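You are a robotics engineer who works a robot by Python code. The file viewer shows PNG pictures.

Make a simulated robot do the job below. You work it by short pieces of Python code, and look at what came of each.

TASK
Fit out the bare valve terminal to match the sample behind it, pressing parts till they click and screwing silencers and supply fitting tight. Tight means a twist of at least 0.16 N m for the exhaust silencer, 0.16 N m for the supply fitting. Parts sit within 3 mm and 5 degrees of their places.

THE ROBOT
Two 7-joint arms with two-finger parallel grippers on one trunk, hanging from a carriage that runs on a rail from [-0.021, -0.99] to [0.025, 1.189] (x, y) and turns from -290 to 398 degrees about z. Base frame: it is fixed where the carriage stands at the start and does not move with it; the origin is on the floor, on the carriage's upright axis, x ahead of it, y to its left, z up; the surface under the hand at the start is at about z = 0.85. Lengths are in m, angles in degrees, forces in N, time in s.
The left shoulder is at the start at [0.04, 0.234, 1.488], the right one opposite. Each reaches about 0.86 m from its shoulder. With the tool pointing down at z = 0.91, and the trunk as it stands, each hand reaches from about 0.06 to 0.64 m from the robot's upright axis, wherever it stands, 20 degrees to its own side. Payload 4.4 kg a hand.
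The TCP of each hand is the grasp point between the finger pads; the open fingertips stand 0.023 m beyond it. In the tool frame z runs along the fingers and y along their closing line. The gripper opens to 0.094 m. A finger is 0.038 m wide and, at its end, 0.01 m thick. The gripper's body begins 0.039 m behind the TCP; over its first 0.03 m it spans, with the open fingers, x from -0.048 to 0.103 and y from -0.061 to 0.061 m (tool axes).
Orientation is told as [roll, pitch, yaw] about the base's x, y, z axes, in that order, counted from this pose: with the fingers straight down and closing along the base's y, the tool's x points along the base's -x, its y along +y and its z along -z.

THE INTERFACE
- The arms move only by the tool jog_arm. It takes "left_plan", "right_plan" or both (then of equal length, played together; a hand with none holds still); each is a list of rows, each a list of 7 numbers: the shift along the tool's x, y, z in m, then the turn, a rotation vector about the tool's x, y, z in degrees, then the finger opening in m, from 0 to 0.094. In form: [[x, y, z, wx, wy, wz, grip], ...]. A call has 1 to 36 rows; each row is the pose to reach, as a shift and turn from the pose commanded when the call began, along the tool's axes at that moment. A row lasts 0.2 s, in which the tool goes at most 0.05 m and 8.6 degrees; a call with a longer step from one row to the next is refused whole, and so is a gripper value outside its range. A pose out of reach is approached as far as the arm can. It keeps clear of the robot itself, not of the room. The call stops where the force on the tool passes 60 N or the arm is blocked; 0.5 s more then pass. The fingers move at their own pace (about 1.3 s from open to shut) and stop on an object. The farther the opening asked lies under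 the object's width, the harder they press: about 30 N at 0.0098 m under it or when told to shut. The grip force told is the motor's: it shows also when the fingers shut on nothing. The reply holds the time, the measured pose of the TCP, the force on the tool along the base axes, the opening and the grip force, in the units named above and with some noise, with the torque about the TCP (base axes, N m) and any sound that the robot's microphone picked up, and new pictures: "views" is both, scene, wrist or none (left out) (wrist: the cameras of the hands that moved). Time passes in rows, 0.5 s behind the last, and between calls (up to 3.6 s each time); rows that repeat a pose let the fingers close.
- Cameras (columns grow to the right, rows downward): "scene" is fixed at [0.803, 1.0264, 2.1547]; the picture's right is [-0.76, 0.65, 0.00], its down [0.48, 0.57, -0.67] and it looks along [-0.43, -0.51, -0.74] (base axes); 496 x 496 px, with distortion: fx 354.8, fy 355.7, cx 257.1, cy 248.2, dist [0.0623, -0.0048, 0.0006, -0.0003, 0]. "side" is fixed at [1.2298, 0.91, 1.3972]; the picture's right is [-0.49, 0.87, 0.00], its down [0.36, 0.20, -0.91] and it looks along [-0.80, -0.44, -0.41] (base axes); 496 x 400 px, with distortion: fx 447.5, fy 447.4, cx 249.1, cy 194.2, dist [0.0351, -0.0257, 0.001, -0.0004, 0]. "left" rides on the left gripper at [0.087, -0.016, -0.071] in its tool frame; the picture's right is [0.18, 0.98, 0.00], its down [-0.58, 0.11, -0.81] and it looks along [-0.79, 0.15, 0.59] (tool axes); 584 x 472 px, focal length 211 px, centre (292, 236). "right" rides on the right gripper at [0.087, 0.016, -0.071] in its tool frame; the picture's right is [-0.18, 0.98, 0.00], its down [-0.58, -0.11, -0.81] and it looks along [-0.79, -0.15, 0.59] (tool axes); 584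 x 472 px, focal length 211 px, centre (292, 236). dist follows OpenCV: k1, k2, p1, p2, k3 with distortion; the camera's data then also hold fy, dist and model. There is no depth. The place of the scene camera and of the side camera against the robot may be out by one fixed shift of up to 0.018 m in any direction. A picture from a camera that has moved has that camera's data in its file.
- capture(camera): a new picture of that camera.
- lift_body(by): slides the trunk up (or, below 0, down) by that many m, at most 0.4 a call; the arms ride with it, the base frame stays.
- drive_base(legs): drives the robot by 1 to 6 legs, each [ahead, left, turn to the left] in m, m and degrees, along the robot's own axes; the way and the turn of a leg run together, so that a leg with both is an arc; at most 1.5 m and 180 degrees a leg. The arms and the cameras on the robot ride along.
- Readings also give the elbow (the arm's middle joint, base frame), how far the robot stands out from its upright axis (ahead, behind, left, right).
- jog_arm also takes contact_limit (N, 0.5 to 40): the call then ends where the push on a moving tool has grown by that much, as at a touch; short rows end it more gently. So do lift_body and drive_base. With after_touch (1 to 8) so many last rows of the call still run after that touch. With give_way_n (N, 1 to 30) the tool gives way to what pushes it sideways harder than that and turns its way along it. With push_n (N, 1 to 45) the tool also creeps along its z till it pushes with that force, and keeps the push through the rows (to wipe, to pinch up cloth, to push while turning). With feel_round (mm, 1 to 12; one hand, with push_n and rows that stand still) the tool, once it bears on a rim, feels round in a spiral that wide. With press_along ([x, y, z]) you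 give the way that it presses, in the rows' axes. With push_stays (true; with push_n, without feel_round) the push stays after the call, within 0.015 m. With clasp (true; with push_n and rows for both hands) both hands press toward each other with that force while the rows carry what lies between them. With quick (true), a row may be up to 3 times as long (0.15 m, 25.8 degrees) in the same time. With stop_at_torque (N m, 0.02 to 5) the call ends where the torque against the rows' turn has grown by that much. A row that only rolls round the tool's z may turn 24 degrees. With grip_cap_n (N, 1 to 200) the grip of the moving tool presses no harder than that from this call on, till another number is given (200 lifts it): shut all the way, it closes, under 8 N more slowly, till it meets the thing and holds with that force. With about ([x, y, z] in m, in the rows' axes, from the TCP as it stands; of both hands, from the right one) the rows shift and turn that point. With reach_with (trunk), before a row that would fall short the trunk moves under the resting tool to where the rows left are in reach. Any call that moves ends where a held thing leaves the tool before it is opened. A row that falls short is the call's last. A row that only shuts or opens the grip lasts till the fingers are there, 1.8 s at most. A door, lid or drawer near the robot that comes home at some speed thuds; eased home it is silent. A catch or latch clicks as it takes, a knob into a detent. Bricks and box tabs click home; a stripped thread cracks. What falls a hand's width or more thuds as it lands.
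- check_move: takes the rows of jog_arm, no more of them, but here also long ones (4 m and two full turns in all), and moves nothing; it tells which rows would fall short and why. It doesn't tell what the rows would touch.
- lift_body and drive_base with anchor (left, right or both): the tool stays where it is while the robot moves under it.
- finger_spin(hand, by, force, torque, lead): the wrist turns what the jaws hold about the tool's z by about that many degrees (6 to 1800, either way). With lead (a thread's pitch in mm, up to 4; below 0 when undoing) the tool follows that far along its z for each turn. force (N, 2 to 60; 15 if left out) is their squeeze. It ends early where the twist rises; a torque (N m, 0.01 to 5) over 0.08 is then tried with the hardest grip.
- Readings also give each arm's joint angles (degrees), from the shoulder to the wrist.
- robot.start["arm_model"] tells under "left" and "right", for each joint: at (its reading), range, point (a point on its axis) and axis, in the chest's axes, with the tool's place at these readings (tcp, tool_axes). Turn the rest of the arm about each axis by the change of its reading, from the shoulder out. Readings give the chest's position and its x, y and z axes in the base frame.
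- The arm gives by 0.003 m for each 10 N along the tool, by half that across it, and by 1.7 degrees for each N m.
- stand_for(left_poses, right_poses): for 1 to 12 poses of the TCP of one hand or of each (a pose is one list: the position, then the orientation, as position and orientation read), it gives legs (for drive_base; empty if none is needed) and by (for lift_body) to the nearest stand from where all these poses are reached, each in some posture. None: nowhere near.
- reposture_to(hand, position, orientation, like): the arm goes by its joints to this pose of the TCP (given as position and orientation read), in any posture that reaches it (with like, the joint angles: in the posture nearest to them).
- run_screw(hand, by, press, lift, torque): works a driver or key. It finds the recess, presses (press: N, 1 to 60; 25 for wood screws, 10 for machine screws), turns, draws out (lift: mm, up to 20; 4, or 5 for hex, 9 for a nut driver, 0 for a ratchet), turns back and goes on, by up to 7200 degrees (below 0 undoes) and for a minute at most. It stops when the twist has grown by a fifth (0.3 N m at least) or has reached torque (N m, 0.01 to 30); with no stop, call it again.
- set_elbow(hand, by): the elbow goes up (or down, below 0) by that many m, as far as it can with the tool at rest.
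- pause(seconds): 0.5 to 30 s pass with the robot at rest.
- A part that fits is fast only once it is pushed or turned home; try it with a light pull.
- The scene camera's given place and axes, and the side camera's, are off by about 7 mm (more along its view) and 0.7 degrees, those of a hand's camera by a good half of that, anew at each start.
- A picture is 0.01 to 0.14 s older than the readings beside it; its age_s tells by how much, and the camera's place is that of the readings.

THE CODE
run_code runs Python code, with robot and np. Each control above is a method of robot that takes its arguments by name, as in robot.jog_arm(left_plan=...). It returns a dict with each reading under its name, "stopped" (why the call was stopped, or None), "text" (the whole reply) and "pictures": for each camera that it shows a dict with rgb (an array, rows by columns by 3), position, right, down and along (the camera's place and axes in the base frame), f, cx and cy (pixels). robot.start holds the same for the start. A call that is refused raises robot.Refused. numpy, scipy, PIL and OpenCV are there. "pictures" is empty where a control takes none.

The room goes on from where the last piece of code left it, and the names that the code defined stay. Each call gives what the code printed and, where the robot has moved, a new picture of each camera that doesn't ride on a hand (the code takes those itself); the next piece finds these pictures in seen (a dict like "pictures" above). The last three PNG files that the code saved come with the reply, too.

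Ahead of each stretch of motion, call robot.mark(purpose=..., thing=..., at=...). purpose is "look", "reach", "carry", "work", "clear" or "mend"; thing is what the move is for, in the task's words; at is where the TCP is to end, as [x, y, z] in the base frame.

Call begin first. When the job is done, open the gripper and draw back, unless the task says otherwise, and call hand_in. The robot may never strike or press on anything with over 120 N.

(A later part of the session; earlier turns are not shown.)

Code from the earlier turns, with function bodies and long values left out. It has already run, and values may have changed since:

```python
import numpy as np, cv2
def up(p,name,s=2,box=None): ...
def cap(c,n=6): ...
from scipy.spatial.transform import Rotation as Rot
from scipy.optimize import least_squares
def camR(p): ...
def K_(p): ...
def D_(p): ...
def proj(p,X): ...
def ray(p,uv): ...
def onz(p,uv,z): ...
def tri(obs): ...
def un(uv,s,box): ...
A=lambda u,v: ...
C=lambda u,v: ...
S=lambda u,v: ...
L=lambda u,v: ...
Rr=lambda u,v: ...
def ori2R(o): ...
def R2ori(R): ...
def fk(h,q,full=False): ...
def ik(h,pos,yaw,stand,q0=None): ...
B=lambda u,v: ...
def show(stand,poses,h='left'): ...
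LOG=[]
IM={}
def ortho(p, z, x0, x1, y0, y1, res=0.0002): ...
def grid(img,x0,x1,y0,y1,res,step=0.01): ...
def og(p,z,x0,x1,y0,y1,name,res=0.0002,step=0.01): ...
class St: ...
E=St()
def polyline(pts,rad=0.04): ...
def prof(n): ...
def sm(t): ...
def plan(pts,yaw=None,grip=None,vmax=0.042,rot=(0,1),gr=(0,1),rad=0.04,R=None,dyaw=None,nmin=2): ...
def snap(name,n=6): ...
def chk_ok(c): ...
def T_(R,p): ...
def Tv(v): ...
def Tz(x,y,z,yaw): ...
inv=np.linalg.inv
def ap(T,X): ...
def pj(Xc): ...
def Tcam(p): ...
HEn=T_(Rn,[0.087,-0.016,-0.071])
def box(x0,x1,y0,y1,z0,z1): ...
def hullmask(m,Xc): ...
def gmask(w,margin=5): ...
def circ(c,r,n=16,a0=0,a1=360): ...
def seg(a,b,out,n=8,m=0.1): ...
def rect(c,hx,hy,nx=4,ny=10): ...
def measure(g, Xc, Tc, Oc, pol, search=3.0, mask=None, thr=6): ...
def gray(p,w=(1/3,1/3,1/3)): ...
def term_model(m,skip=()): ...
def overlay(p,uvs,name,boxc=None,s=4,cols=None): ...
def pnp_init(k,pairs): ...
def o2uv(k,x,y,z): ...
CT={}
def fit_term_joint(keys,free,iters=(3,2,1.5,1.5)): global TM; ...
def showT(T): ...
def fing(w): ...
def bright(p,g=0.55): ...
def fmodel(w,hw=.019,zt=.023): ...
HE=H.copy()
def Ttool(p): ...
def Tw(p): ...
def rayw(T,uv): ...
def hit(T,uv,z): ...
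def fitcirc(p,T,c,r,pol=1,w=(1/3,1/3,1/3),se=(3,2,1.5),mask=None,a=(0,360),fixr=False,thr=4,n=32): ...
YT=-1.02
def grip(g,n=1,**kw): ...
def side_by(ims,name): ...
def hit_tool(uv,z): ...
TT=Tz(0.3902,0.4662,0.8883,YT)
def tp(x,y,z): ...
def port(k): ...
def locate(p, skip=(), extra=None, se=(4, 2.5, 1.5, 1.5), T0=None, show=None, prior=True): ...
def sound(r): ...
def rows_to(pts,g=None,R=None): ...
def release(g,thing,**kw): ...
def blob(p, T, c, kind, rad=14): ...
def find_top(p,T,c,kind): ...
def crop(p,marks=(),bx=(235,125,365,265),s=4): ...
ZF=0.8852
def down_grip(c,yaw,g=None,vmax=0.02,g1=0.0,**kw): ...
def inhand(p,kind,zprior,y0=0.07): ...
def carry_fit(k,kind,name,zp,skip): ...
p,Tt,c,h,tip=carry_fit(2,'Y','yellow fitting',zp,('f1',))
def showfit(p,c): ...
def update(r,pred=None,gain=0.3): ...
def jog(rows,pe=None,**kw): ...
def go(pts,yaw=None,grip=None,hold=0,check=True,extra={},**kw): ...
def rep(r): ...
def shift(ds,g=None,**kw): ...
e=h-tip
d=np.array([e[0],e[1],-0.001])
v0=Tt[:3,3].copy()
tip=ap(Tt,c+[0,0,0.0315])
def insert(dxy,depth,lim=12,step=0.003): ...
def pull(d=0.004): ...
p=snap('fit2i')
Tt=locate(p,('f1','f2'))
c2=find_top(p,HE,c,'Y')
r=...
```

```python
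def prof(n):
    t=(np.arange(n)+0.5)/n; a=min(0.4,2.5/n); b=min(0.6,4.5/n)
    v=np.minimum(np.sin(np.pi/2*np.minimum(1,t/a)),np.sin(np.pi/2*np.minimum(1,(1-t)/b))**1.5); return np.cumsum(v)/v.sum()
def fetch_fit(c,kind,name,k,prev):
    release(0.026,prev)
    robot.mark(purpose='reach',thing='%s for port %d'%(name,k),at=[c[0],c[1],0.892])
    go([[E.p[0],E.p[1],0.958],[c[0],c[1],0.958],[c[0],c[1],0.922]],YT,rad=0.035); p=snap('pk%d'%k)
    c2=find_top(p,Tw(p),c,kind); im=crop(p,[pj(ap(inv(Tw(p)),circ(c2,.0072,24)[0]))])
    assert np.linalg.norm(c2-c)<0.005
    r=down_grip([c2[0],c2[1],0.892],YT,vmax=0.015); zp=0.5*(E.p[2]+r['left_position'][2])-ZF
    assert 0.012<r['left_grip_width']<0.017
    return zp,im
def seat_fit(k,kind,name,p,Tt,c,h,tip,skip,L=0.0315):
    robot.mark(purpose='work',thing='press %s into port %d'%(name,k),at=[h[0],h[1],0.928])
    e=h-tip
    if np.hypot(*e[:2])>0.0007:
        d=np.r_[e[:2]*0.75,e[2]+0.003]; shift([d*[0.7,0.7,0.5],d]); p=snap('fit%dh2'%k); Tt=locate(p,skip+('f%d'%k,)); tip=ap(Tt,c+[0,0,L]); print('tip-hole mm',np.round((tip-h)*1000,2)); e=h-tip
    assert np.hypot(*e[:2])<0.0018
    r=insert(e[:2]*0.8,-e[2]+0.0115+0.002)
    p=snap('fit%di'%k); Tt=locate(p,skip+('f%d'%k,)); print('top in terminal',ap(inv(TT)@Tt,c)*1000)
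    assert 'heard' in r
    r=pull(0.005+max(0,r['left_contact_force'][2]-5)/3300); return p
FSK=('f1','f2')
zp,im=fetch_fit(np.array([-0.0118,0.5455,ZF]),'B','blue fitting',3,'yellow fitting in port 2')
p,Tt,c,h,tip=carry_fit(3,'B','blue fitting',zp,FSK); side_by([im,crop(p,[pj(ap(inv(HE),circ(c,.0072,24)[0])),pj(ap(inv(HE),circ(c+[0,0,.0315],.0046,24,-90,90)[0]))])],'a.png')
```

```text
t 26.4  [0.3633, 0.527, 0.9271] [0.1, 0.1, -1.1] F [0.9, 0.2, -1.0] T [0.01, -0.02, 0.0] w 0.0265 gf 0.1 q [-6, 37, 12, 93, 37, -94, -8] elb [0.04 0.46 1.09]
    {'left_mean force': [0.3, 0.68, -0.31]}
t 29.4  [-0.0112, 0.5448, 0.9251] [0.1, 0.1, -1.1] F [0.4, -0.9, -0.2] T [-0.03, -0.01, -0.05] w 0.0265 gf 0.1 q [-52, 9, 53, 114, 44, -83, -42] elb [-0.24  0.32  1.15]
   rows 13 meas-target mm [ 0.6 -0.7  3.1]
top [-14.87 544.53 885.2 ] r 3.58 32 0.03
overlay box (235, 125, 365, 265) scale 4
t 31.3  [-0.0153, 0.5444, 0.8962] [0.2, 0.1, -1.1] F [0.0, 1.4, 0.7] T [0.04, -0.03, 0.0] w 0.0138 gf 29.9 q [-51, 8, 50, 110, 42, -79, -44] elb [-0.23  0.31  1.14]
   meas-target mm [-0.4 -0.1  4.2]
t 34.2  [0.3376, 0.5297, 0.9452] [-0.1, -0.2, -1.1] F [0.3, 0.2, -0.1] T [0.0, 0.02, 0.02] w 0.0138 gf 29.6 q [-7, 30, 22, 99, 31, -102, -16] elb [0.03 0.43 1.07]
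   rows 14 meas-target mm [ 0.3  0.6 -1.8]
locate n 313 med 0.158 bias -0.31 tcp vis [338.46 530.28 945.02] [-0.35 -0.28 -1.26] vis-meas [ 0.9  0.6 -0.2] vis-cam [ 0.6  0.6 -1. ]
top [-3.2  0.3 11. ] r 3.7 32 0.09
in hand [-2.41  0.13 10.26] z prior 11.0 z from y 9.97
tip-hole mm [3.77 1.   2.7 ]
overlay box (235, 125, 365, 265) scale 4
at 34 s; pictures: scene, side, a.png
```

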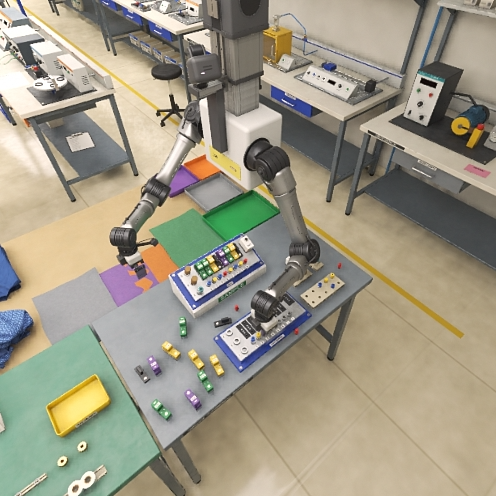

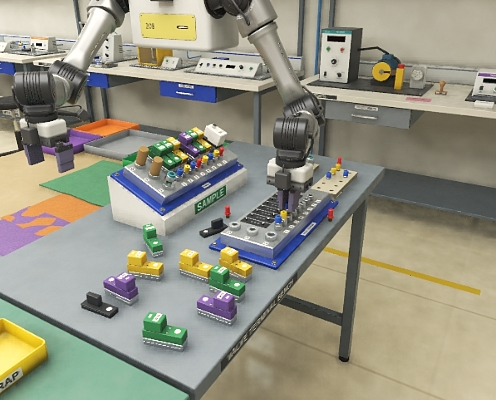

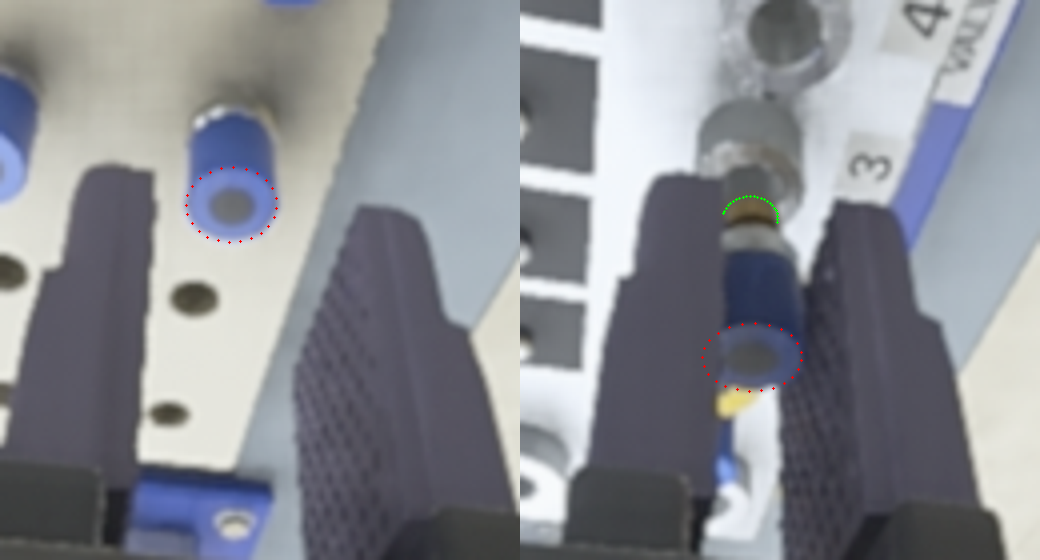

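```python
def update(r,pred=None,gain=0.25):
    m=np.array(r['left_position']); Fn=np.linalg.norm(r['left_contact_force'])
    if pred is None or r['stopped'] or np.linalg.norm(m-pred)>0.009: E.p=m
    elif E.contact or Fn>2.5: E.p=np.array(pred)
    else: E.p=pred+gain*(m-pred)
E.contact=False
def pull(d=0.004):
    pe=E.p+E.R@[0,0,-d]; E.contact=True
    r=jog([[0,0,-d*0.6,0,0,0,E.g],[0,0,-d,0,0,0,E.g],[0,0,-d,0,0,0,E.g]],pe); E.contact=False; return r
def release(g,thing,**kw):
    robot.mark(purpose='clear',thing=thing,at=[float(E.p[0]),float(E.p[1]),float(E.p[2])]); E.contact=True
    r=jog([[0,0,0,0,0,0,g]],E.p.copy(),**kw); E.contact=False; return r
def snap(name,n=6):
    p=cap('left',n); m=np.array(LOG[-1]['left_position']); Tc=Tcam(p)@inv(HEn)
    p['cmd']=E.p.copy(); p['tcp']=(E.p+1.5*m+1.5*Tc[:3,3])/4; p['R']=Rot.from_matrix([Tc[:3,:3],ori2R(LOG[-1]['left_orientation'])]).mean().as_matrix()
    p['meas']=m; p['w']=LOG[-1]['left_grip_width']; IM[name]=p; return p
def fetch_fit(c,kind,name,k,prev):
    release(0.026,prev)
    robot.mark(purpose='reach',thing='%s for port %d'%(name,k),at=[c[0],c[1],0.892])
    go([[E.p[0],E.p[1],0.958],[c[0],c[1],0.958],[c[0],c[1],0.922]],YT,rad=0.035); p=snap('pk%d'%k)
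    c2=find_top(p,Tw(p),c,kind); im=crop(p,[pj(ap(inv(Tw(p)),circ(c2,.0072,24)[0]))])
    assert np.linalg.norm(c2-c)<0.005
    E.p=0.5*(E.p+p['tcp'])
    r=down_grip([c2[0],c2[1],0.892],YT,vmax=0.015); zp=0.5*(E.p[2]+r['left_position'][2])-ZF
    assert 0.012<r['left_grip_width']<0.017
    return zp,im
p=seat_fit(3,'B','blue fitting',p,Tt,c,h,tip,FSK); FSK+=('f3',); print(E.p)
```

```text
t 34.8  [0.3364, 0.5282, 0.945] [-0.1, -0.2, -1.1] F [0.4, -0.2, 0.8] T [0.03, 0.05, 0.0] w 0.0138 gf 29.4 q [-8, 30, 23, 99, 31, -102, -16] elb [0.02 0.43 1.07]
locate n 317 med 0.155 bias -0.34 tcp vis [335.32 529.43 945.12] [-0.27 -0.28 -1.21] vis-meas [-1.1  1.2  0.1] vis-cam [ 0.6  1.  -0.5]
tip-hole mm [0.62 0.21 2.8 ]
t 36.4  [0.3352, 0.5276, 0.9311] [-0.4, -0.2, -1.1] F [-0.1, -4.1, 8.6] T [-0.09, 0.09, 0.02] w 0.0138 gf 30.3 q [-8, 29, 22, 98, 31, -100, -17] elb [0.02 0.43 1.07]
    {'heard': 'snap'}
locate n 287 med 0.191 bias -0.32 tcp vis [335.13 529.27 931.11] [-0.38 -0.12 -1.29] vis-meas [-0.1  1.7  0. ] vis-cam [0.8 0.1 0.2]
top in terminal [-53.7488  62.1317  32.5525]
t 37.3  [0.3352, 0.5274, 0.9353] [-0.3, -0.3, -1.0] F [1.9, 0.3, -0.6] T [-0.05, -0.02, -0.01] w 0.0138 gf 29.6 q [-8, 29, 22, 98, 31, -100, -16] elb [0.02 0.43 1.07]
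    {'heard': 'pop'}
[0.3345 0.5283 0.9361]
at 37 s; pictures: scene, side
```

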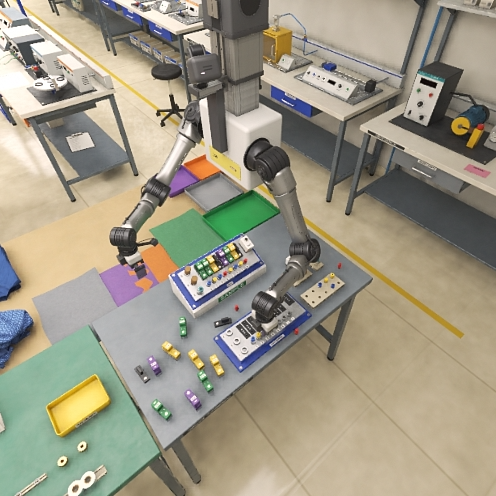

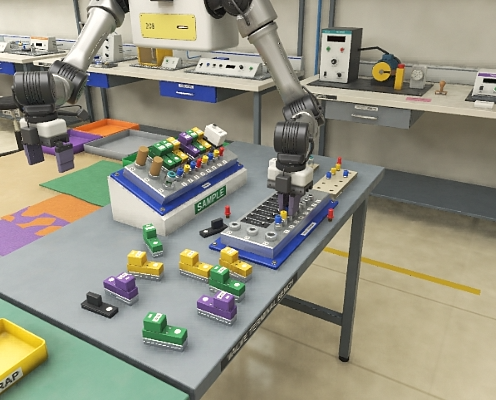

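```python
robot.mark(purpose='mend',thing='blue fitting in port 3',at=[h[0],h[1],0.931])
r=shift([[0,0,0.005],[0,0,0.010]]); p=snap('fit3r'); Tt=locate(p,FSK); c=inhand(p,'B',c[2]); tip=ap(Tt,c+[0,0,0.0315]); print('tip-hole mm',np.round((tip-h)*1000,2))
e=h-tip; assert np.hypot(*e[:2])<0.0015
r=insert(e[:2]*0.7,-e[2]+0.0115+0.005,lim=22); p=snap('fit3i'); Tt=locate(p,FSK); c2=find_top(p,HE,c,'B'); print('top in terminal',ap(inv(TT)@Tt,c2)*1000,E.p)
```

```text
t 38.0  [0.3348, 0.5283, 0.9452] [-0.2, -0.3, -1.1] F [-0.7, -0.1, 0.3] T [0.02, -0.01, 0.0] w 0.0138 gf 29.9 q [-8, 30, 23, 100, 31, -102, -16] elb [0.02 0.43 1.07]
locate n 319 med 0.153 bias -0.33 tcp vis [334.35 529.04 944.44] [-0.28 -0.27 -1.2 ] vis-meas [-0.5  0.7 -0.8] vis-cam [ 0.3  0.1 -0.2]
top [-2.41  0.07 10.26] r 3.64 32 0.08
in hand [-2.41  0.07 10.27] z prior 10.26 z from y 10.27
tip-hole mm [-0.36 -0.24  2.12]
t 39.6  [0.3353, 0.5285, 0.9333] [-0.3, -0.2, -1.2] F [-0.1, -4.8, 11.5] T [-0.1, 0.14, 0.01] w 0.0138 gf 30.3 q [-8, 29, 22, 98, 31, -100, -16] elb [0.03 0.43 1.07]
    {'heard': 'snap'}
locate n 287 med 0.195 bias -0.32 tcp vis [335.17 529.31 931.09] [-0.4  -0.07 -1.28] vis-meas [-0.1  0.8 -2.2] vis-cam [ 2.   0.9 -0.2]
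top [-2.48  0.1  10.27] r 3.72 32 0.11
top in terminal [-53.6526  62.1341  32.5302] [0.3348 0.5285 0.9273]
at 40 s; pictures: scene, side
```

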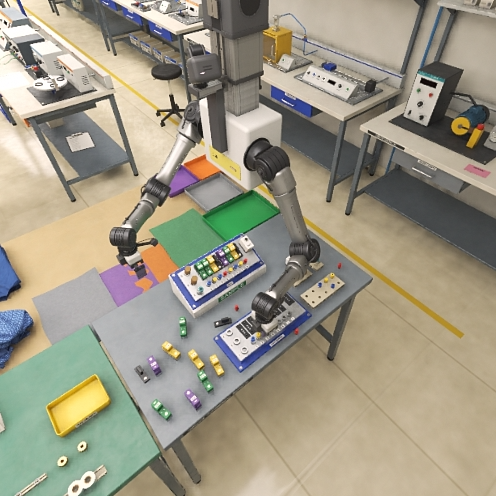

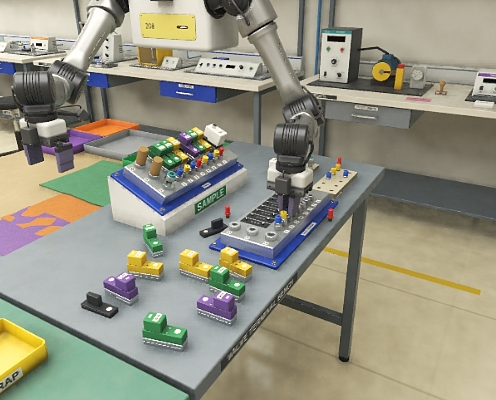

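```python
robot.mark(purpose='work',thing='press blue fitting home in port 3 and try it',at=[h[0],h[1],0.931])
E.contact=True
r=shift([[0,0,-0.002],[0,0,-0.004]]); p=snap('fit3j'); Tt=locate(p,FSK); c2=find_top(p,HE,c,'B'); print('top in terminal',ap(inv(TT)@Tt,c2)*1000,E.p)
fz=r['left_contact_force'][2]
r=shift([[0,0,0.004],[0,0,fz/3000]]); print(E.p)
```

```text
t 40.3  [0.3353, 0.5286, 0.9332] [-0.3, -0.4, -1.2] F [-3.0, -9.3, 24.5] T [-0.12, 0.07, 0.02] w 0.0138 gf 30.0 q [-8, 29, 22, 98, 31, -99, -17] elb [0.03 0.43 1.07]
locate n 289 med 0.194 bias -0.3 tcp vis [335.1  529.39 930.92] [-0.46 -0.32 -1.33] vis-meas [-0.2  0.8 -2.3] vis-cam [0.2 0.2 0.7]
top [-2.7   0.18 10.27] r 3.69 32 0.09
top in terminal [-53.4581  62.2818  32.3673] [0.3353 0.5286 0.9332]
t 40.9  [0.3353, 0.5285, 0.9332] [-0.2, -0.3, -1.2] F [1.0, -1.2, 0.8] T [0.01, -0.1, -0.04] w 0.0138 gf 30.1 q [-8, 29, 22, 98, 31, -99, -16] elb [0.02 0.43 1.07]
[0.3353 0.5286 0.9414]
at 41 s; pictures: scene, side
```

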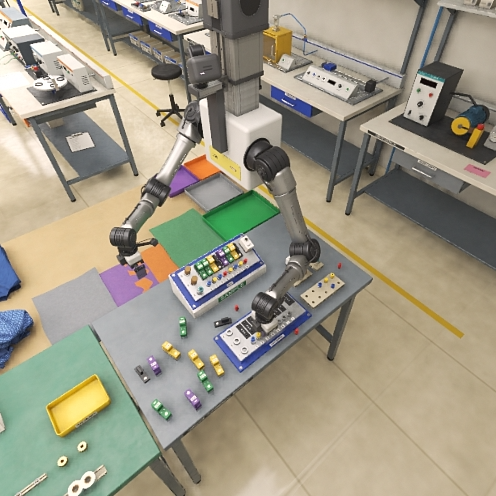

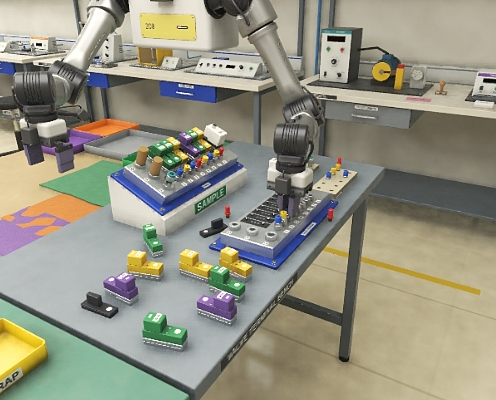

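```python
E.p=np.array([0.3348,0.5285,0.9315])
def update(r,pred=None,gain=0.25):
    m=np.array(r['left_position']); Fn=np.linalg.norm(r['left_contact_force'])
    if pred is None or r['stopped']: E.p=m-np.array(r['left_contact_force'])/[6000,6000,3000]*(Fn>2.5)
    elif E.contact or Fn>2.5: E.p=np.array(pred)
    elif np.linalg.norm(m-pred)>0.009: E.p=m
    else: E.p=pred+gain*(m-pred)
def pull(want=4.0):
    fz=LOG[-1].get('left_mean force',LOG[-1]['left_contact_force'])[2]; d=(max(fz,0)+want)/2900
    pe=E.p+E.R@[0,0,-d]; E.contact=True; z0=LOG[-1]['left_position'][2]
    r=jog([[0,0,-d*0.7,0,0,0,E.g],[0,0,-d,0,0,0,E.g],[0,0,-d,0,0,0,E.g]],pe); E.contact=False
    r['held']=('heard' not in r) and r['left_contact_force'][2]<-1.8; print('   pull %.1f mm, rose %.1f, held'%(d*1000,(r['left_position'][2]-z0)*1000),r['held']); return r
r=pull(4.5)
```

```text
t 41.6  [0.3353, 0.5284, 0.9332] [-0.2, -0.5, -1.3] F [2.7, -0.4, -2.1] T [-0.02, -0.1, -0.13] w 0.0138 gf 30.2 q [-8, 29, 22, 98, 31, -99, -16] elb [0.02 0.43 1.06]
   pull 1.8 mm, rose 0.0, held True
at 42 s; pictures: scene, side
```

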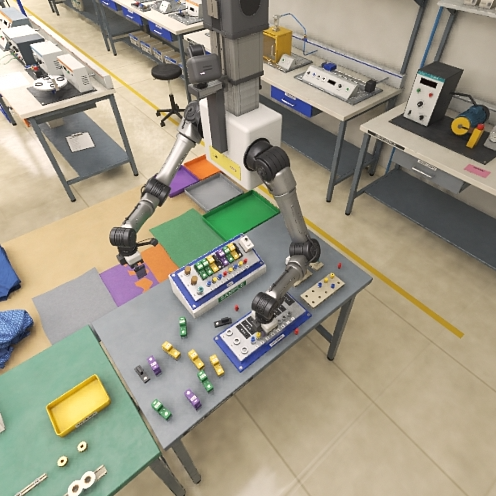

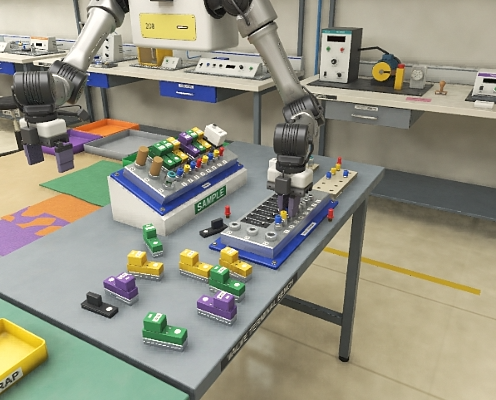

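```python
FSK=('f1','f2','f3')
for k in('s0','s1','s2'): IM[k]['CT']=CT[k]
def Tv_(p): return TT@inv(p['CT'])
def triw(obs):
    A_=np.zeros((3,3));b=np.zeros(3)
    for T,uv in obs:
        o,d=rayw(T,uv); M=np.eye(3)-np.outer(d,d); A_+=M; b+=M@o
    X=np.linalg.solve(A_,b); return np.round(X*1000,2),[np.round(pj(ap(inv(T),X))[0]-uv,1) for T,uv in obs]
ims=[crop(IM['s2'],bx=(355,145,400,185),s=10),crop(IM['s2'],bx=(150,188,190,228),s=10),crop(IM['s1'],bx=(128,62,168,102),s=10)]
side_by(ims,'a.png')
```

```text
overlay box (355, 145, 400, 185) scale 10
overlay box (150, 188, 190, 228) scale 10
overlay box (128, 62, 168, 102) scale 10
at 42 s; pictures: a.png
```

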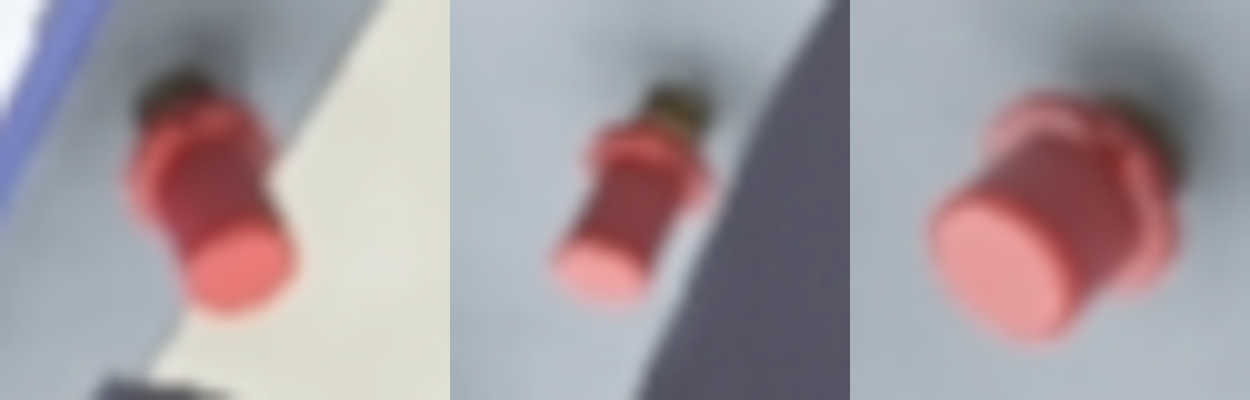

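```python
r1=triw([(Tv_(IM['s2']),un((602-450,273),10,(150,188))),(Tv_(IM['s1']),un((1001-850,270),10,(128,62))),(Tv_(IM['s0']),un((361,113),2,(0,0)))]); print(r1)
zt=r1[0][2]/1000
c2=hit(Tv_(IM['s2']),un((239,274),10,(355,145)),zt); print(c2)
def plug(c,T):
    return [pj(ap(inv(T),circ([c[0],c[1],c[2]-dz],r,20)[0])) for dz,r in((0,.0058),(0.020,.008),(0.023,.008),(0.034,.0046))]
side_by([crop(IM['s2'],plug(c2,Tv_(IM['s2'])),bx=(355,145,400,185),s=10),crop(IM['s2'],plug(r1[0]/1000,Tv_(IM['s2'])),bx=(150,188,190,228),s=10),crop(IM['s1'],plug(r1[0]/1000,Tv_(IM['s1'])),bx=(128,62,168,102),s=10)],'a.png')
```

```text
(array([334.05, 355.85, 881.95]), [array([0.5, 0.4]), array([ 1.1, -1. ]), array([-1.4,  0.1])])
[0.2207 0.5958 0.882 ]
overlay box (355, 145, 400, 185) scale 10
overlay box (150, 188, 190, 228) scale 10
overlay box (128, 62, 168, 102) scale 10
at 42 s; pictures: a.png
```

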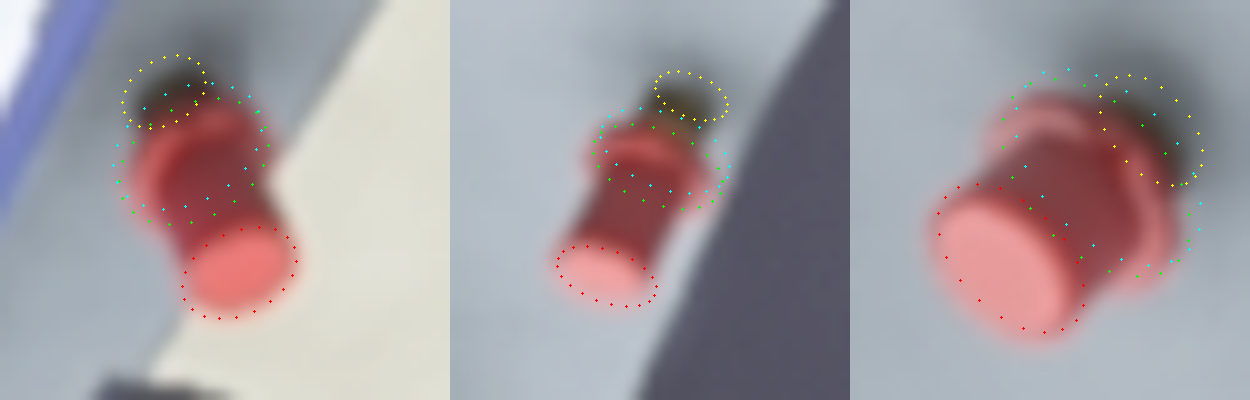

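```python
ZR=0.882; c=np.array([0.2207,0.5958,ZR])
release(0.026,'blue fitting in port 3')
robot.mark(purpose='reach',thing='red plug for port 4',at=[c[0],c[1],0.891])
go([[E.p[0],E.p[1],0.956],[c[0],c[1],0.956],[c[0],c[1],0.919]],YT,rad=0.035); p=snap('pk4')
Tt=locate(p,FSK,show='b.png'); T=Tv_(p)
def cylmodel(c,r,hgt,cam):
    a=np.degrees(np.arctan2(cam[1]-c[1],cam[0]-c[0])); L_=[circ(c,r,18,a+100,a+260)]
    for s in(-1,1):
        o=np.array([np.cos(np.radians(a+s*87)),np.sin(np.radians(a+s*87)),0]); L_.append(seg(c+r*o,c+r*o+[0,0,hgt],o,8,.15))
    return [np.vstack([l[i] for l in L_]) for i in range(3)]
def fitcyl(p,T,c,r,hgt,w,pol=-1,se=(4,2.5,1.5),mask=None,rw=0.3):
    g=gray(p,w); c=np.array(c,float); Ti=inv(T); r0=r
    for s_ in se:
        X,Tn,O=cylmodel(c,r,hgt,T[:3,3]); u,nn,ok=measure(g,ap(Ti,X),Tn@Ti[:3,:3].T,O@Ti[:3,:3].T,np.full(len(X),pol),s_,mask,3)
        f=lambda v:np.r_[((pj(ap(Ti,cylmodel(c+[v[0]/1000,v[1]/1000,0],r+v[2]/1000,hgt,T[:3,3])[0]))-u)*nn).sum(1)[ok],(v[2]+(r-r0)*1000)*rw]
        s=least_squares(f,np.zeros(3),loss='cauchy',f_scale=0.4); c=c+[s.x[0]/1000,s.x[1]/1000,0]; r+=s.x[2]/1000
    print('cyl',np.round(c*1000,2),'r',round(r*1000,2),ok.sum(),np.median(abs(s.fun)).round(2)); return c,r
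c2,_=fitcyl(p,T,c,0.006,-0.014,(1,-.5,-.5))
def plug(c,T,sg=-1):
    return [pj(ap(inv(T),circ([c[0],c[1],c[2]+sg*dz],r,20)[0])) for dz,r in((0,.006),(0.018,.0078),(0.021,.0078),(0.0315,.0046))]
side_by([crop(p,plug(c2,T),bx=(260,130,330,210),s=12)],'a.png')
```

```text
t 42.4  [0.3347, 0.5285, 0.9328] [-0.1, -0.2, -1.1] F [-0.3, -1.0, -0.6] T [0.0, -0.04, -0.01] w 0.0258 gf 0.1 q [-8, 29, 22, 98, 31, -100, -16] elb [0.02 0.43 1.06]
    {'left_mean force': [1.07, -0.74, -1.48]}
t 44.1  [0.2174, 0.5945, 0.9175] [-0.1, -0.2, -1.1] F [-0.8, 0.7, 0.1] T [-0.02, -0.01, 0.01] w 0.0258 gf 0.0 q [-24, 29, 37, 98, 37, -93, -28] elb [-0.07  0.43  1.08]
   rows 7 meas-target mm [-3.3 -1.3 -1.5]
locate n 353 med 0.196 bias -0.17 tcp vis [218.18 595.13 917.13] [-0.3  -0.43 -1.06] vis-meas [ 0.8  0.6 -0.4] vis-cam [-0.4  0.5 -0.6]
overlay box (0, 0, 215, 302) scale 3
cyl [220.3 596.5 882. ] r 5.62 32 0.15
overlay box (260, 130, 330, 210) scale 12
at 44 s; pictures: scene, side, b.png, a.png
```

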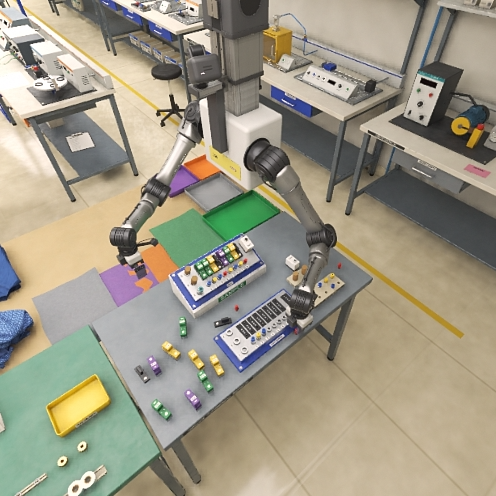

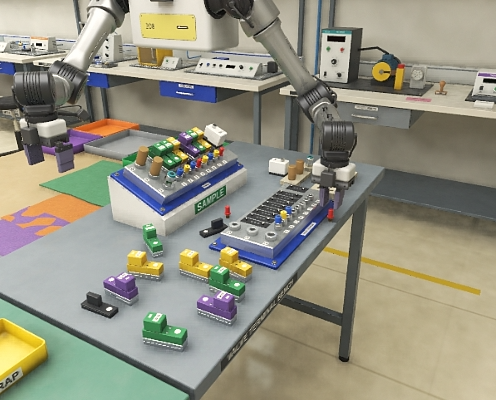

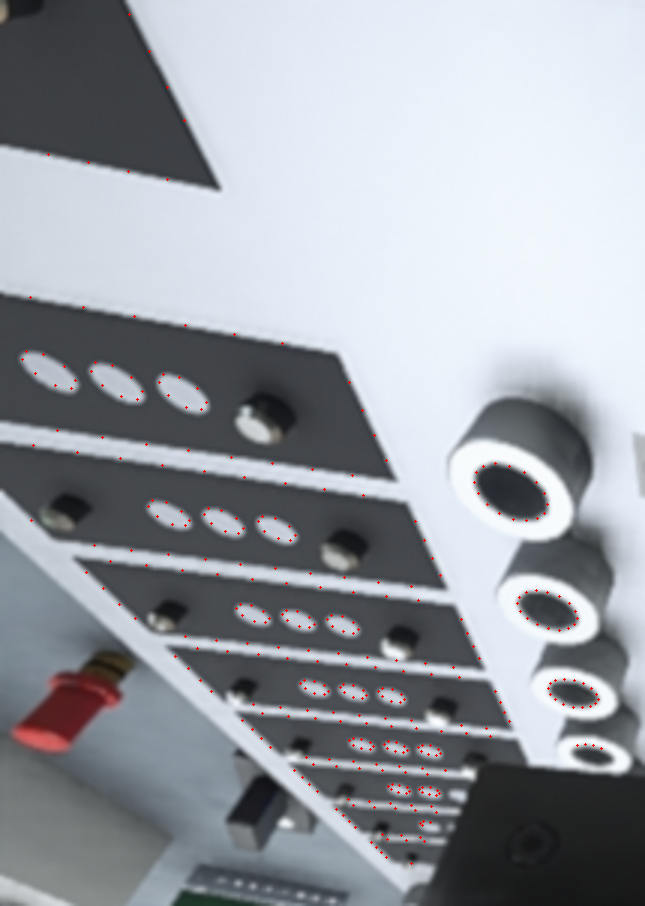

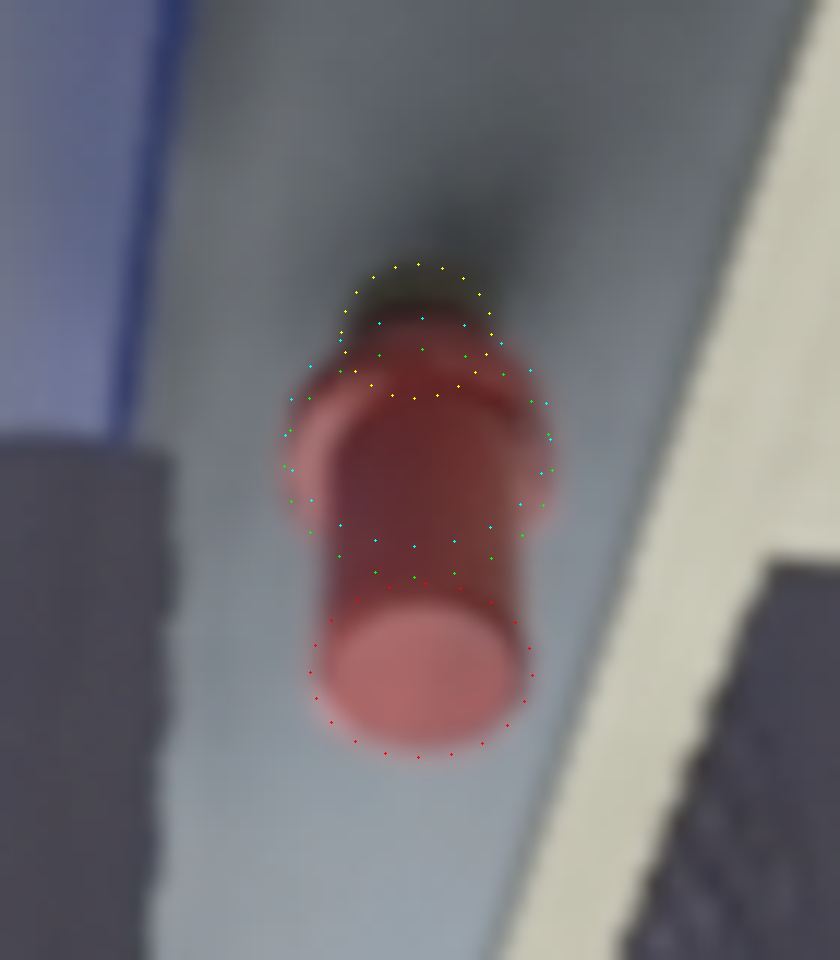

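```python
E.p=0.5*(E.p+Tt[:3,3]); c=c2
go([[c[0],c[1],0.891]],YT,vmax=0.012); p=snap('pk4b'); Tt=locate(p,FSK); cc,_=fitcyl(p,Tv_(p),c,0.0057,-0.014,(1,-.5,-.5),mask=gmask(p['w'],1))
ct=ap(inv(Tt),cc); print('in tool',ct*1000)
if abs(ct[1])<0.0012:
    r=grip(0.0); p=snap('pk4c'); Tt2=locate(p,FSK)
side_by([crop(IM['pk4b'],plug(ct,HE,1),bx=(260,150,330,240),s=8),crop(p,plug(ct*[1,0,1],HE,1),bx=(260,150,330,240),s=8)],'a.png')
```

```text
t 45.3  [0.222, 0.5959, 0.8925] [0.0, -0.3, -1.0] F [-0.3, 0.7, 0.9] T [0.0, 0.01, -0.04] w 0.0258 gf 0.0 q [-22, 28, 35, 94, 36, -90, -29] elb [-0.06  0.43  1.08]
   rows 4 meas-target mm [ 1.7 -0.6  1.5]
locate n 293 med 0.229 bias -0.05 tcp vis [221.7  596.79 890.59] [-0.4  -0.41 -0.98] vis-meas [-0.3  0.9 -1.9] vis-cam [ 1.2  0.2 -1.8]
cyl [219.36 596.24 882.  ] r 5.55 34 0.14
in tool [ 2.3964 -0.5365  8.5735]
t 46.2  [0.2221, 0.5959, 0.8926] [0.1, -0.1, -1.1] F [-0.5, -0.2, 0.5] T [0.01, 0.01, 0.01] w 0.0109 gf 30.4 q [-22, 28, 35, 94, 36, -90, -29] elb [-0.06  0.43  1.08]
    {'left_mean force': [-0.14, 0.04, 0.09]}
locate n 295 med 0.216 bias -0.05 tcp vis [221.74 597.   890.86] [-0.36 -0.4  -1.  ] vis-meas [-0.4  1.1 -1.7] vis-cam [ 1.1  0.4 -1.6]
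overlay box (260, 150, 330, 240) scale 8
overlay box (260, 150, 330, 240) scale 8
at 46 s; pictures: scene, side, a.png
```

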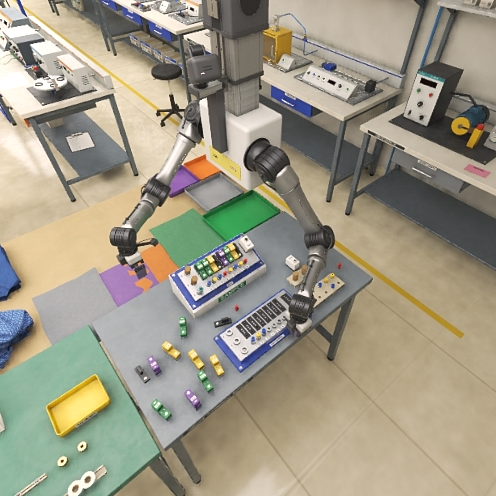

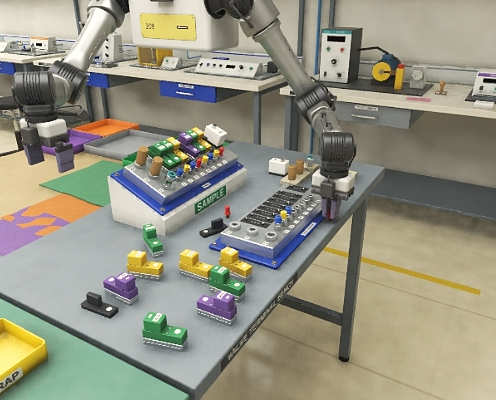

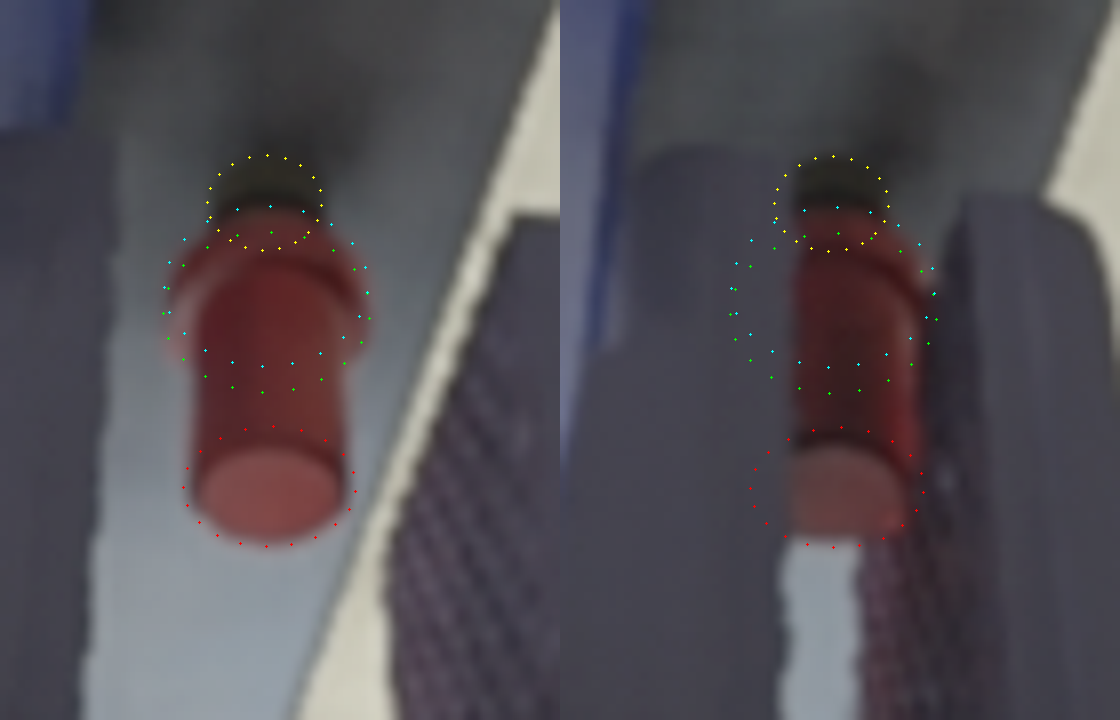

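```python
h=tp(*port(4)); robot.mark(purpose='carry',thing='red plug to port 4',at=[h[0],h[1],0.93])
go([[E.p[0],E.p[1],0.956],[h[0]-0.02,h[1]+0.005,0.956],[h[0]+0.0005,h[1],0.948]],YT,rad=0.03); p=snap('fit4h'); Tt=locate(p,FSK)
pb=IM['pk4b']
for z in(0.0086,0.0104):
    c0=hit(HE,pj(ap(inv(HE),ct))[0],z)
    a_=fitcirc(pb,HE,c0,0.005,-1,(1,0,0),se=(2,1.5,1.5),thr=2); print('open',a_)
    for k in('pk4c','fit4h'):
        print(k,fitcirc(IM[k],HE,a_[0]*[1,0,1],a_[1],-1,(1,0,0),se=(2,1.5,1.5),thr=2,a=(-50,95),fixr=True,n=24))
side_by([crop(p,plug(ct*[1,0,1],HE,1),bx=(260,140,330,240),s=10)],'a.png')
```

```text
t 48.1  [0.3101, 0.5321, 0.9473] [0.1, -0.1, -1.1] F [-0.4, -1.0, -0.1] T [0.0, 0.01, -0.01] w 0.0108 gf 30.1 q [-12, 29, 26, 102, 32, -102, -17] elb [-0.    0.43  1.07]
   rows 7 meas-target mm [-0.7  2.5 -0.7]
locate n 329 med 0.171 bias -0.35 tcp vis [310.88 533.84 946.65] [-0.13 -0.13 -1.17] vis-meas [ 0.8  1.7 -0.6] vis-cam [ 0.7 -0.   0.7]
open (array([ 0.0023, -0.0006,  0.0086]), np.float64(0.004116185237274981), np.int64(32), np.float64(0.26547399252180304))
pk4c (array([ 0.0024, -0.0001,  0.0086]), np.float64(0.004116428100137499), np.int64(23), np.float64(0.13027588510200197))
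fit4h (array([0.0024, 0.0001, 0.0086]), np.float64(0.004116484967475735), np.int64(24), np.float64(0.20921086043855036))
open (array([ 0.0005, -0.0002,  0.0104]), np.float64(0.004207315919858229), np.int64(32), np.float64(0.2659882555355443))
pk4c (array([0.0006, 0.0003, 0.0104]), np.float64(0.0042075268954387774), np.int64(23), np.float64(0.127795110264325))
fit4h (array([0.0006, 0.0005, 0.0104]), np.float64(0.004207606896035211), np.int64(24), np.float64(0.2109697126734185))
overlay box (260, 140, 330, 240) scale 10
at 48 s; pictures: scene, side, a.png
```

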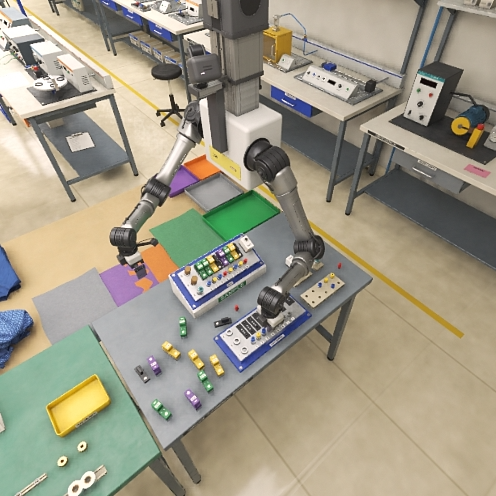

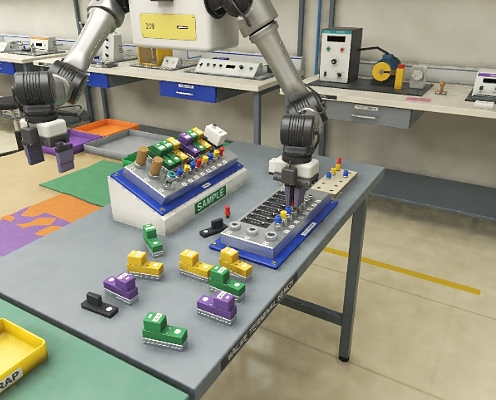

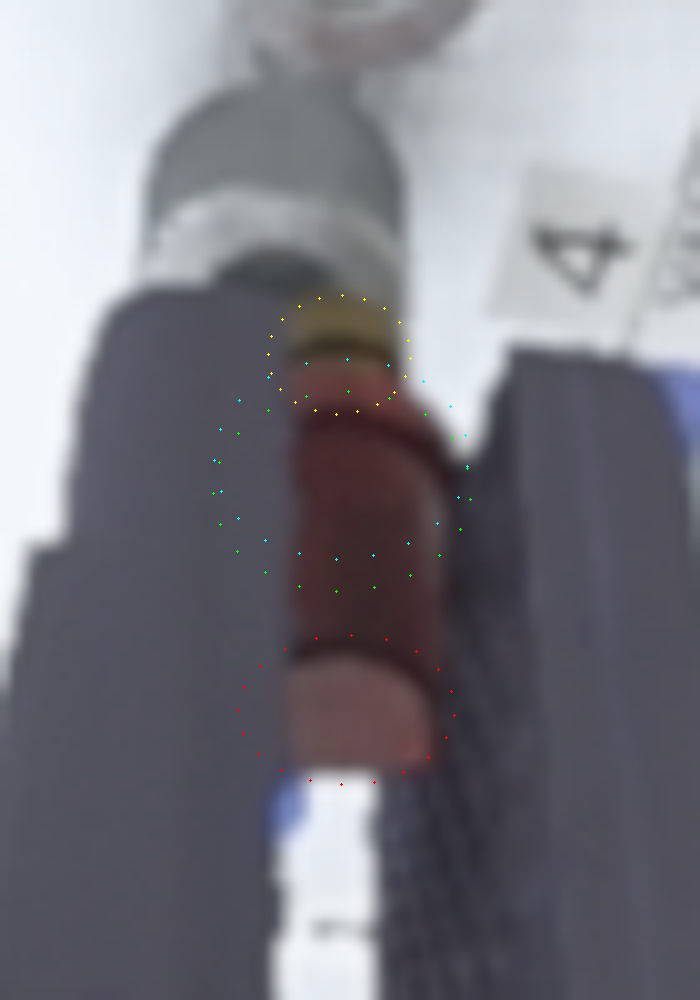

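```python
def seat_fit(k,name,p,Tt,c,h,skip,L=0.0315):
    robot.mark(purpose='work',thing='press %s into port %d'%(name,k),at=[h[0],h[1],0.929])
    tip=ap(Tt,c+[0,0,L]); e=h-tip; print('tip-hole mm',np.round(-e*1000,2))
    for it,gain in enumerate((0.7,1.0)):
        if np.hypot(*e[:2])<(0.0007,0.0013)[it]: break
        d=np.r_[e[:2]*gain,e[2]+(0.003,0.0025)[it]]; v0=Tt[:3,3].copy(); shift([d*[0.7,0.7,0.5],d]); p=snap('fit%dh%d'%(k,it+2)); Tt=locate(p,skip+('f%d'%k,)); tip=ap(Tt,c+[0,0,L]); e=h-tip
        print('tip-hole mm',np.round(-e*1000,2),'cmd',np.round(d*1000,1),'act',np.round((Tt[:3,3]-v0)*1000,1))
    assert np.hypot(*e[:2])<0.0015
    r=insert(e[:2]*0.8,-e[2]+0.0115+0.003,lim=18)
    p=snap('fit%di'%k); Tt=locate(p,skip+('f%d'%k,)); print('top in terminal',ap(inv(TT)@Tt,c)*1000)
    assert r.get('heard')=='snap'
    r=pull(4.5); return p
c=np.array([0.0021,0.00005,0.0089])
p=seat_fit(4,'red plug',p,Tt,c,h,FSK); FSK+=('f4',)
side_by([crop(p,plug(c,HE,1),bx=(260,140,330,240),s=8)],'a.png')
```

```text
tip-hole mm [-1.45  4.26  5.68]
t 48.8  [0.312, 0.5287, 0.9464] [0.0, -0.3, -1.0] F [1.2, 1.7, 2.3] T [0.0, -0.04, 0.0] w 0.0108 gf 30.0 q [-12, 29, 25, 102, 32, -102, -16] elb [0.01 0.43 1.07]
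locate n 321 med 0.158 bias -0.37 tcp vis [312.4  530.95 945.88] [-0.11 -0.17 -1.12] vis-meas [ 0.4  2.2 -0.5] vis-cam [0.2 0.7 0.4]
tip-hole mm [0.1  1.38 4.91] cmd [ 1.  -3.  -2.7] act [ 1.5 -2.9 -0.8]
t 49.4  [0.3127, 0.5278, 0.9466] [0.1, -0.5, -1.0] F [-0.5, 2.1, 9.0] T [-0.05, -0.1, 0.06] w 0.0108 gf 29.6 q [-12, 29, 25, 103, 32, -101, -16] elb [0.   0.43 1.07]
locate n 322 med 0.161 bias -0.34 tcp vis [312.4  530.17 945.54] [-0.05 -0.43 -1.07] vis-meas [-0.3  2.4 -1.1] vis-cam [1.1 1.  0.1]
tip-hole mm [0.29 0.63 4.56] cmd [-0.1 -1.4 -2.4] act [ 0.  -0.8 -0.3]
t 50.8 STOP stopped in row 4 (left hand): the force on the tool changed by as much as was asked; the commanded pose now lies on the row's line, as far along as the tool got [0.3129, 0.5259, 0.9459] [-0.1, -0.4, -1.1] F [-0.4, 0.8, 3.4] T [-0.02, -0.08, 0.03] w 0.0108 gf 30.4 q [-12, 29, 25, 103, 32, -101, -16] elb [0.   0.43 1.07]
    {'stopped in row 4 (left hand)': "the force on the tool changed by as much as was asked; the commanded pose now lies on the row's line, as far along as the tool got"}
locate n 321 med 0.16 bias -0.36 tcp vis [312.73 527.94 945.74] [-0.16 -0.33 -1.25] vis-meas [-0.2  2.  -0.2] vis-cam [-0.4  0.8  0.1]
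top in terminal [-80.6037  60.3853  48.5236]
Traceback (most recent call last):
  File "code39", line 15, in <module>
    p=seat_fit(4,'red plug',p,Tt,c,h,FSK); FSK+=('f4',)
  File "code39", line 12, in seat_fit
    assert r.get('heard')=='snap'
           ^^^^^^^^^^^^^^^^^^^^^^
AssertionError
at 51 s; pictures: scene, side
```

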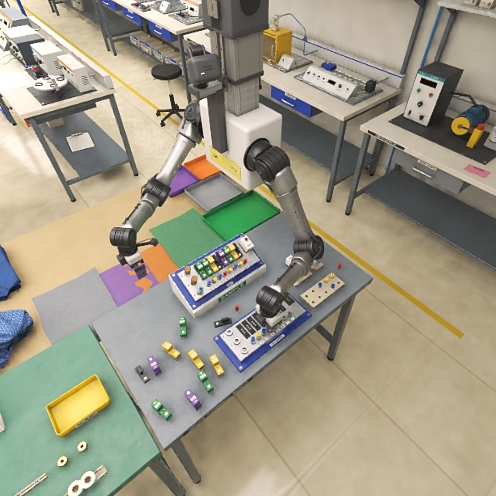

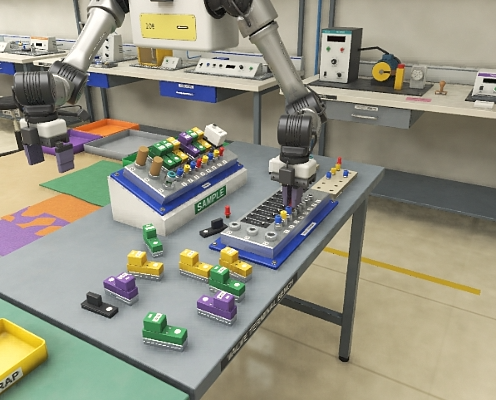

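```python
ps=cap('side',8); up(ps,'s.png',14,(255,180,320,245))
T=Tv_(p)
mk=[pj(ap(inv(T),ap(TT,circ(np.array([-0.054,0.062,0.0325]),.00725,30)[0]))),pj(ap(inv(HE),fing(p['w']))),pj(ap(inv(T),ap(TT,circ(port(4)/1000,.0053,30)[0])))]
side_by([crop(IM['fit4h'],bx=(260,150,330,260),s=8),crop(p,mk,bx=(260,150,330,260),s=8)],'a.png')
print(LOG[-1]['text'][:400])
```

```text
overlay box (260, 150, 330, 260) scale 8
overlay box (260, 150, 330, 260) scale 8
time_s: 50.8
left_position: [0.3129, 0.5259, 0.9459]
left_orientation: [-0.1, -0.4, -1.1]
left_contact_force: [-0.4, 0.8, 3.4]
left_ft_torque: [-0.02, -0.08, 0.03]
left_grip_width: 0.0108
left_grasp_force: 30.4
left_joint angles: [-11.8, 29.0, 24.9, 102.8, 32.0, -101.4, -16.0]
left_elbow: [0.0031, 0.4269, 1.0669]
right_position: [0.5792, 0.0164, 1.0375]
right_orientation: [0.1, 0.0, 0.0]
right_con
at 51 s; pictures: s.png, a.png
```

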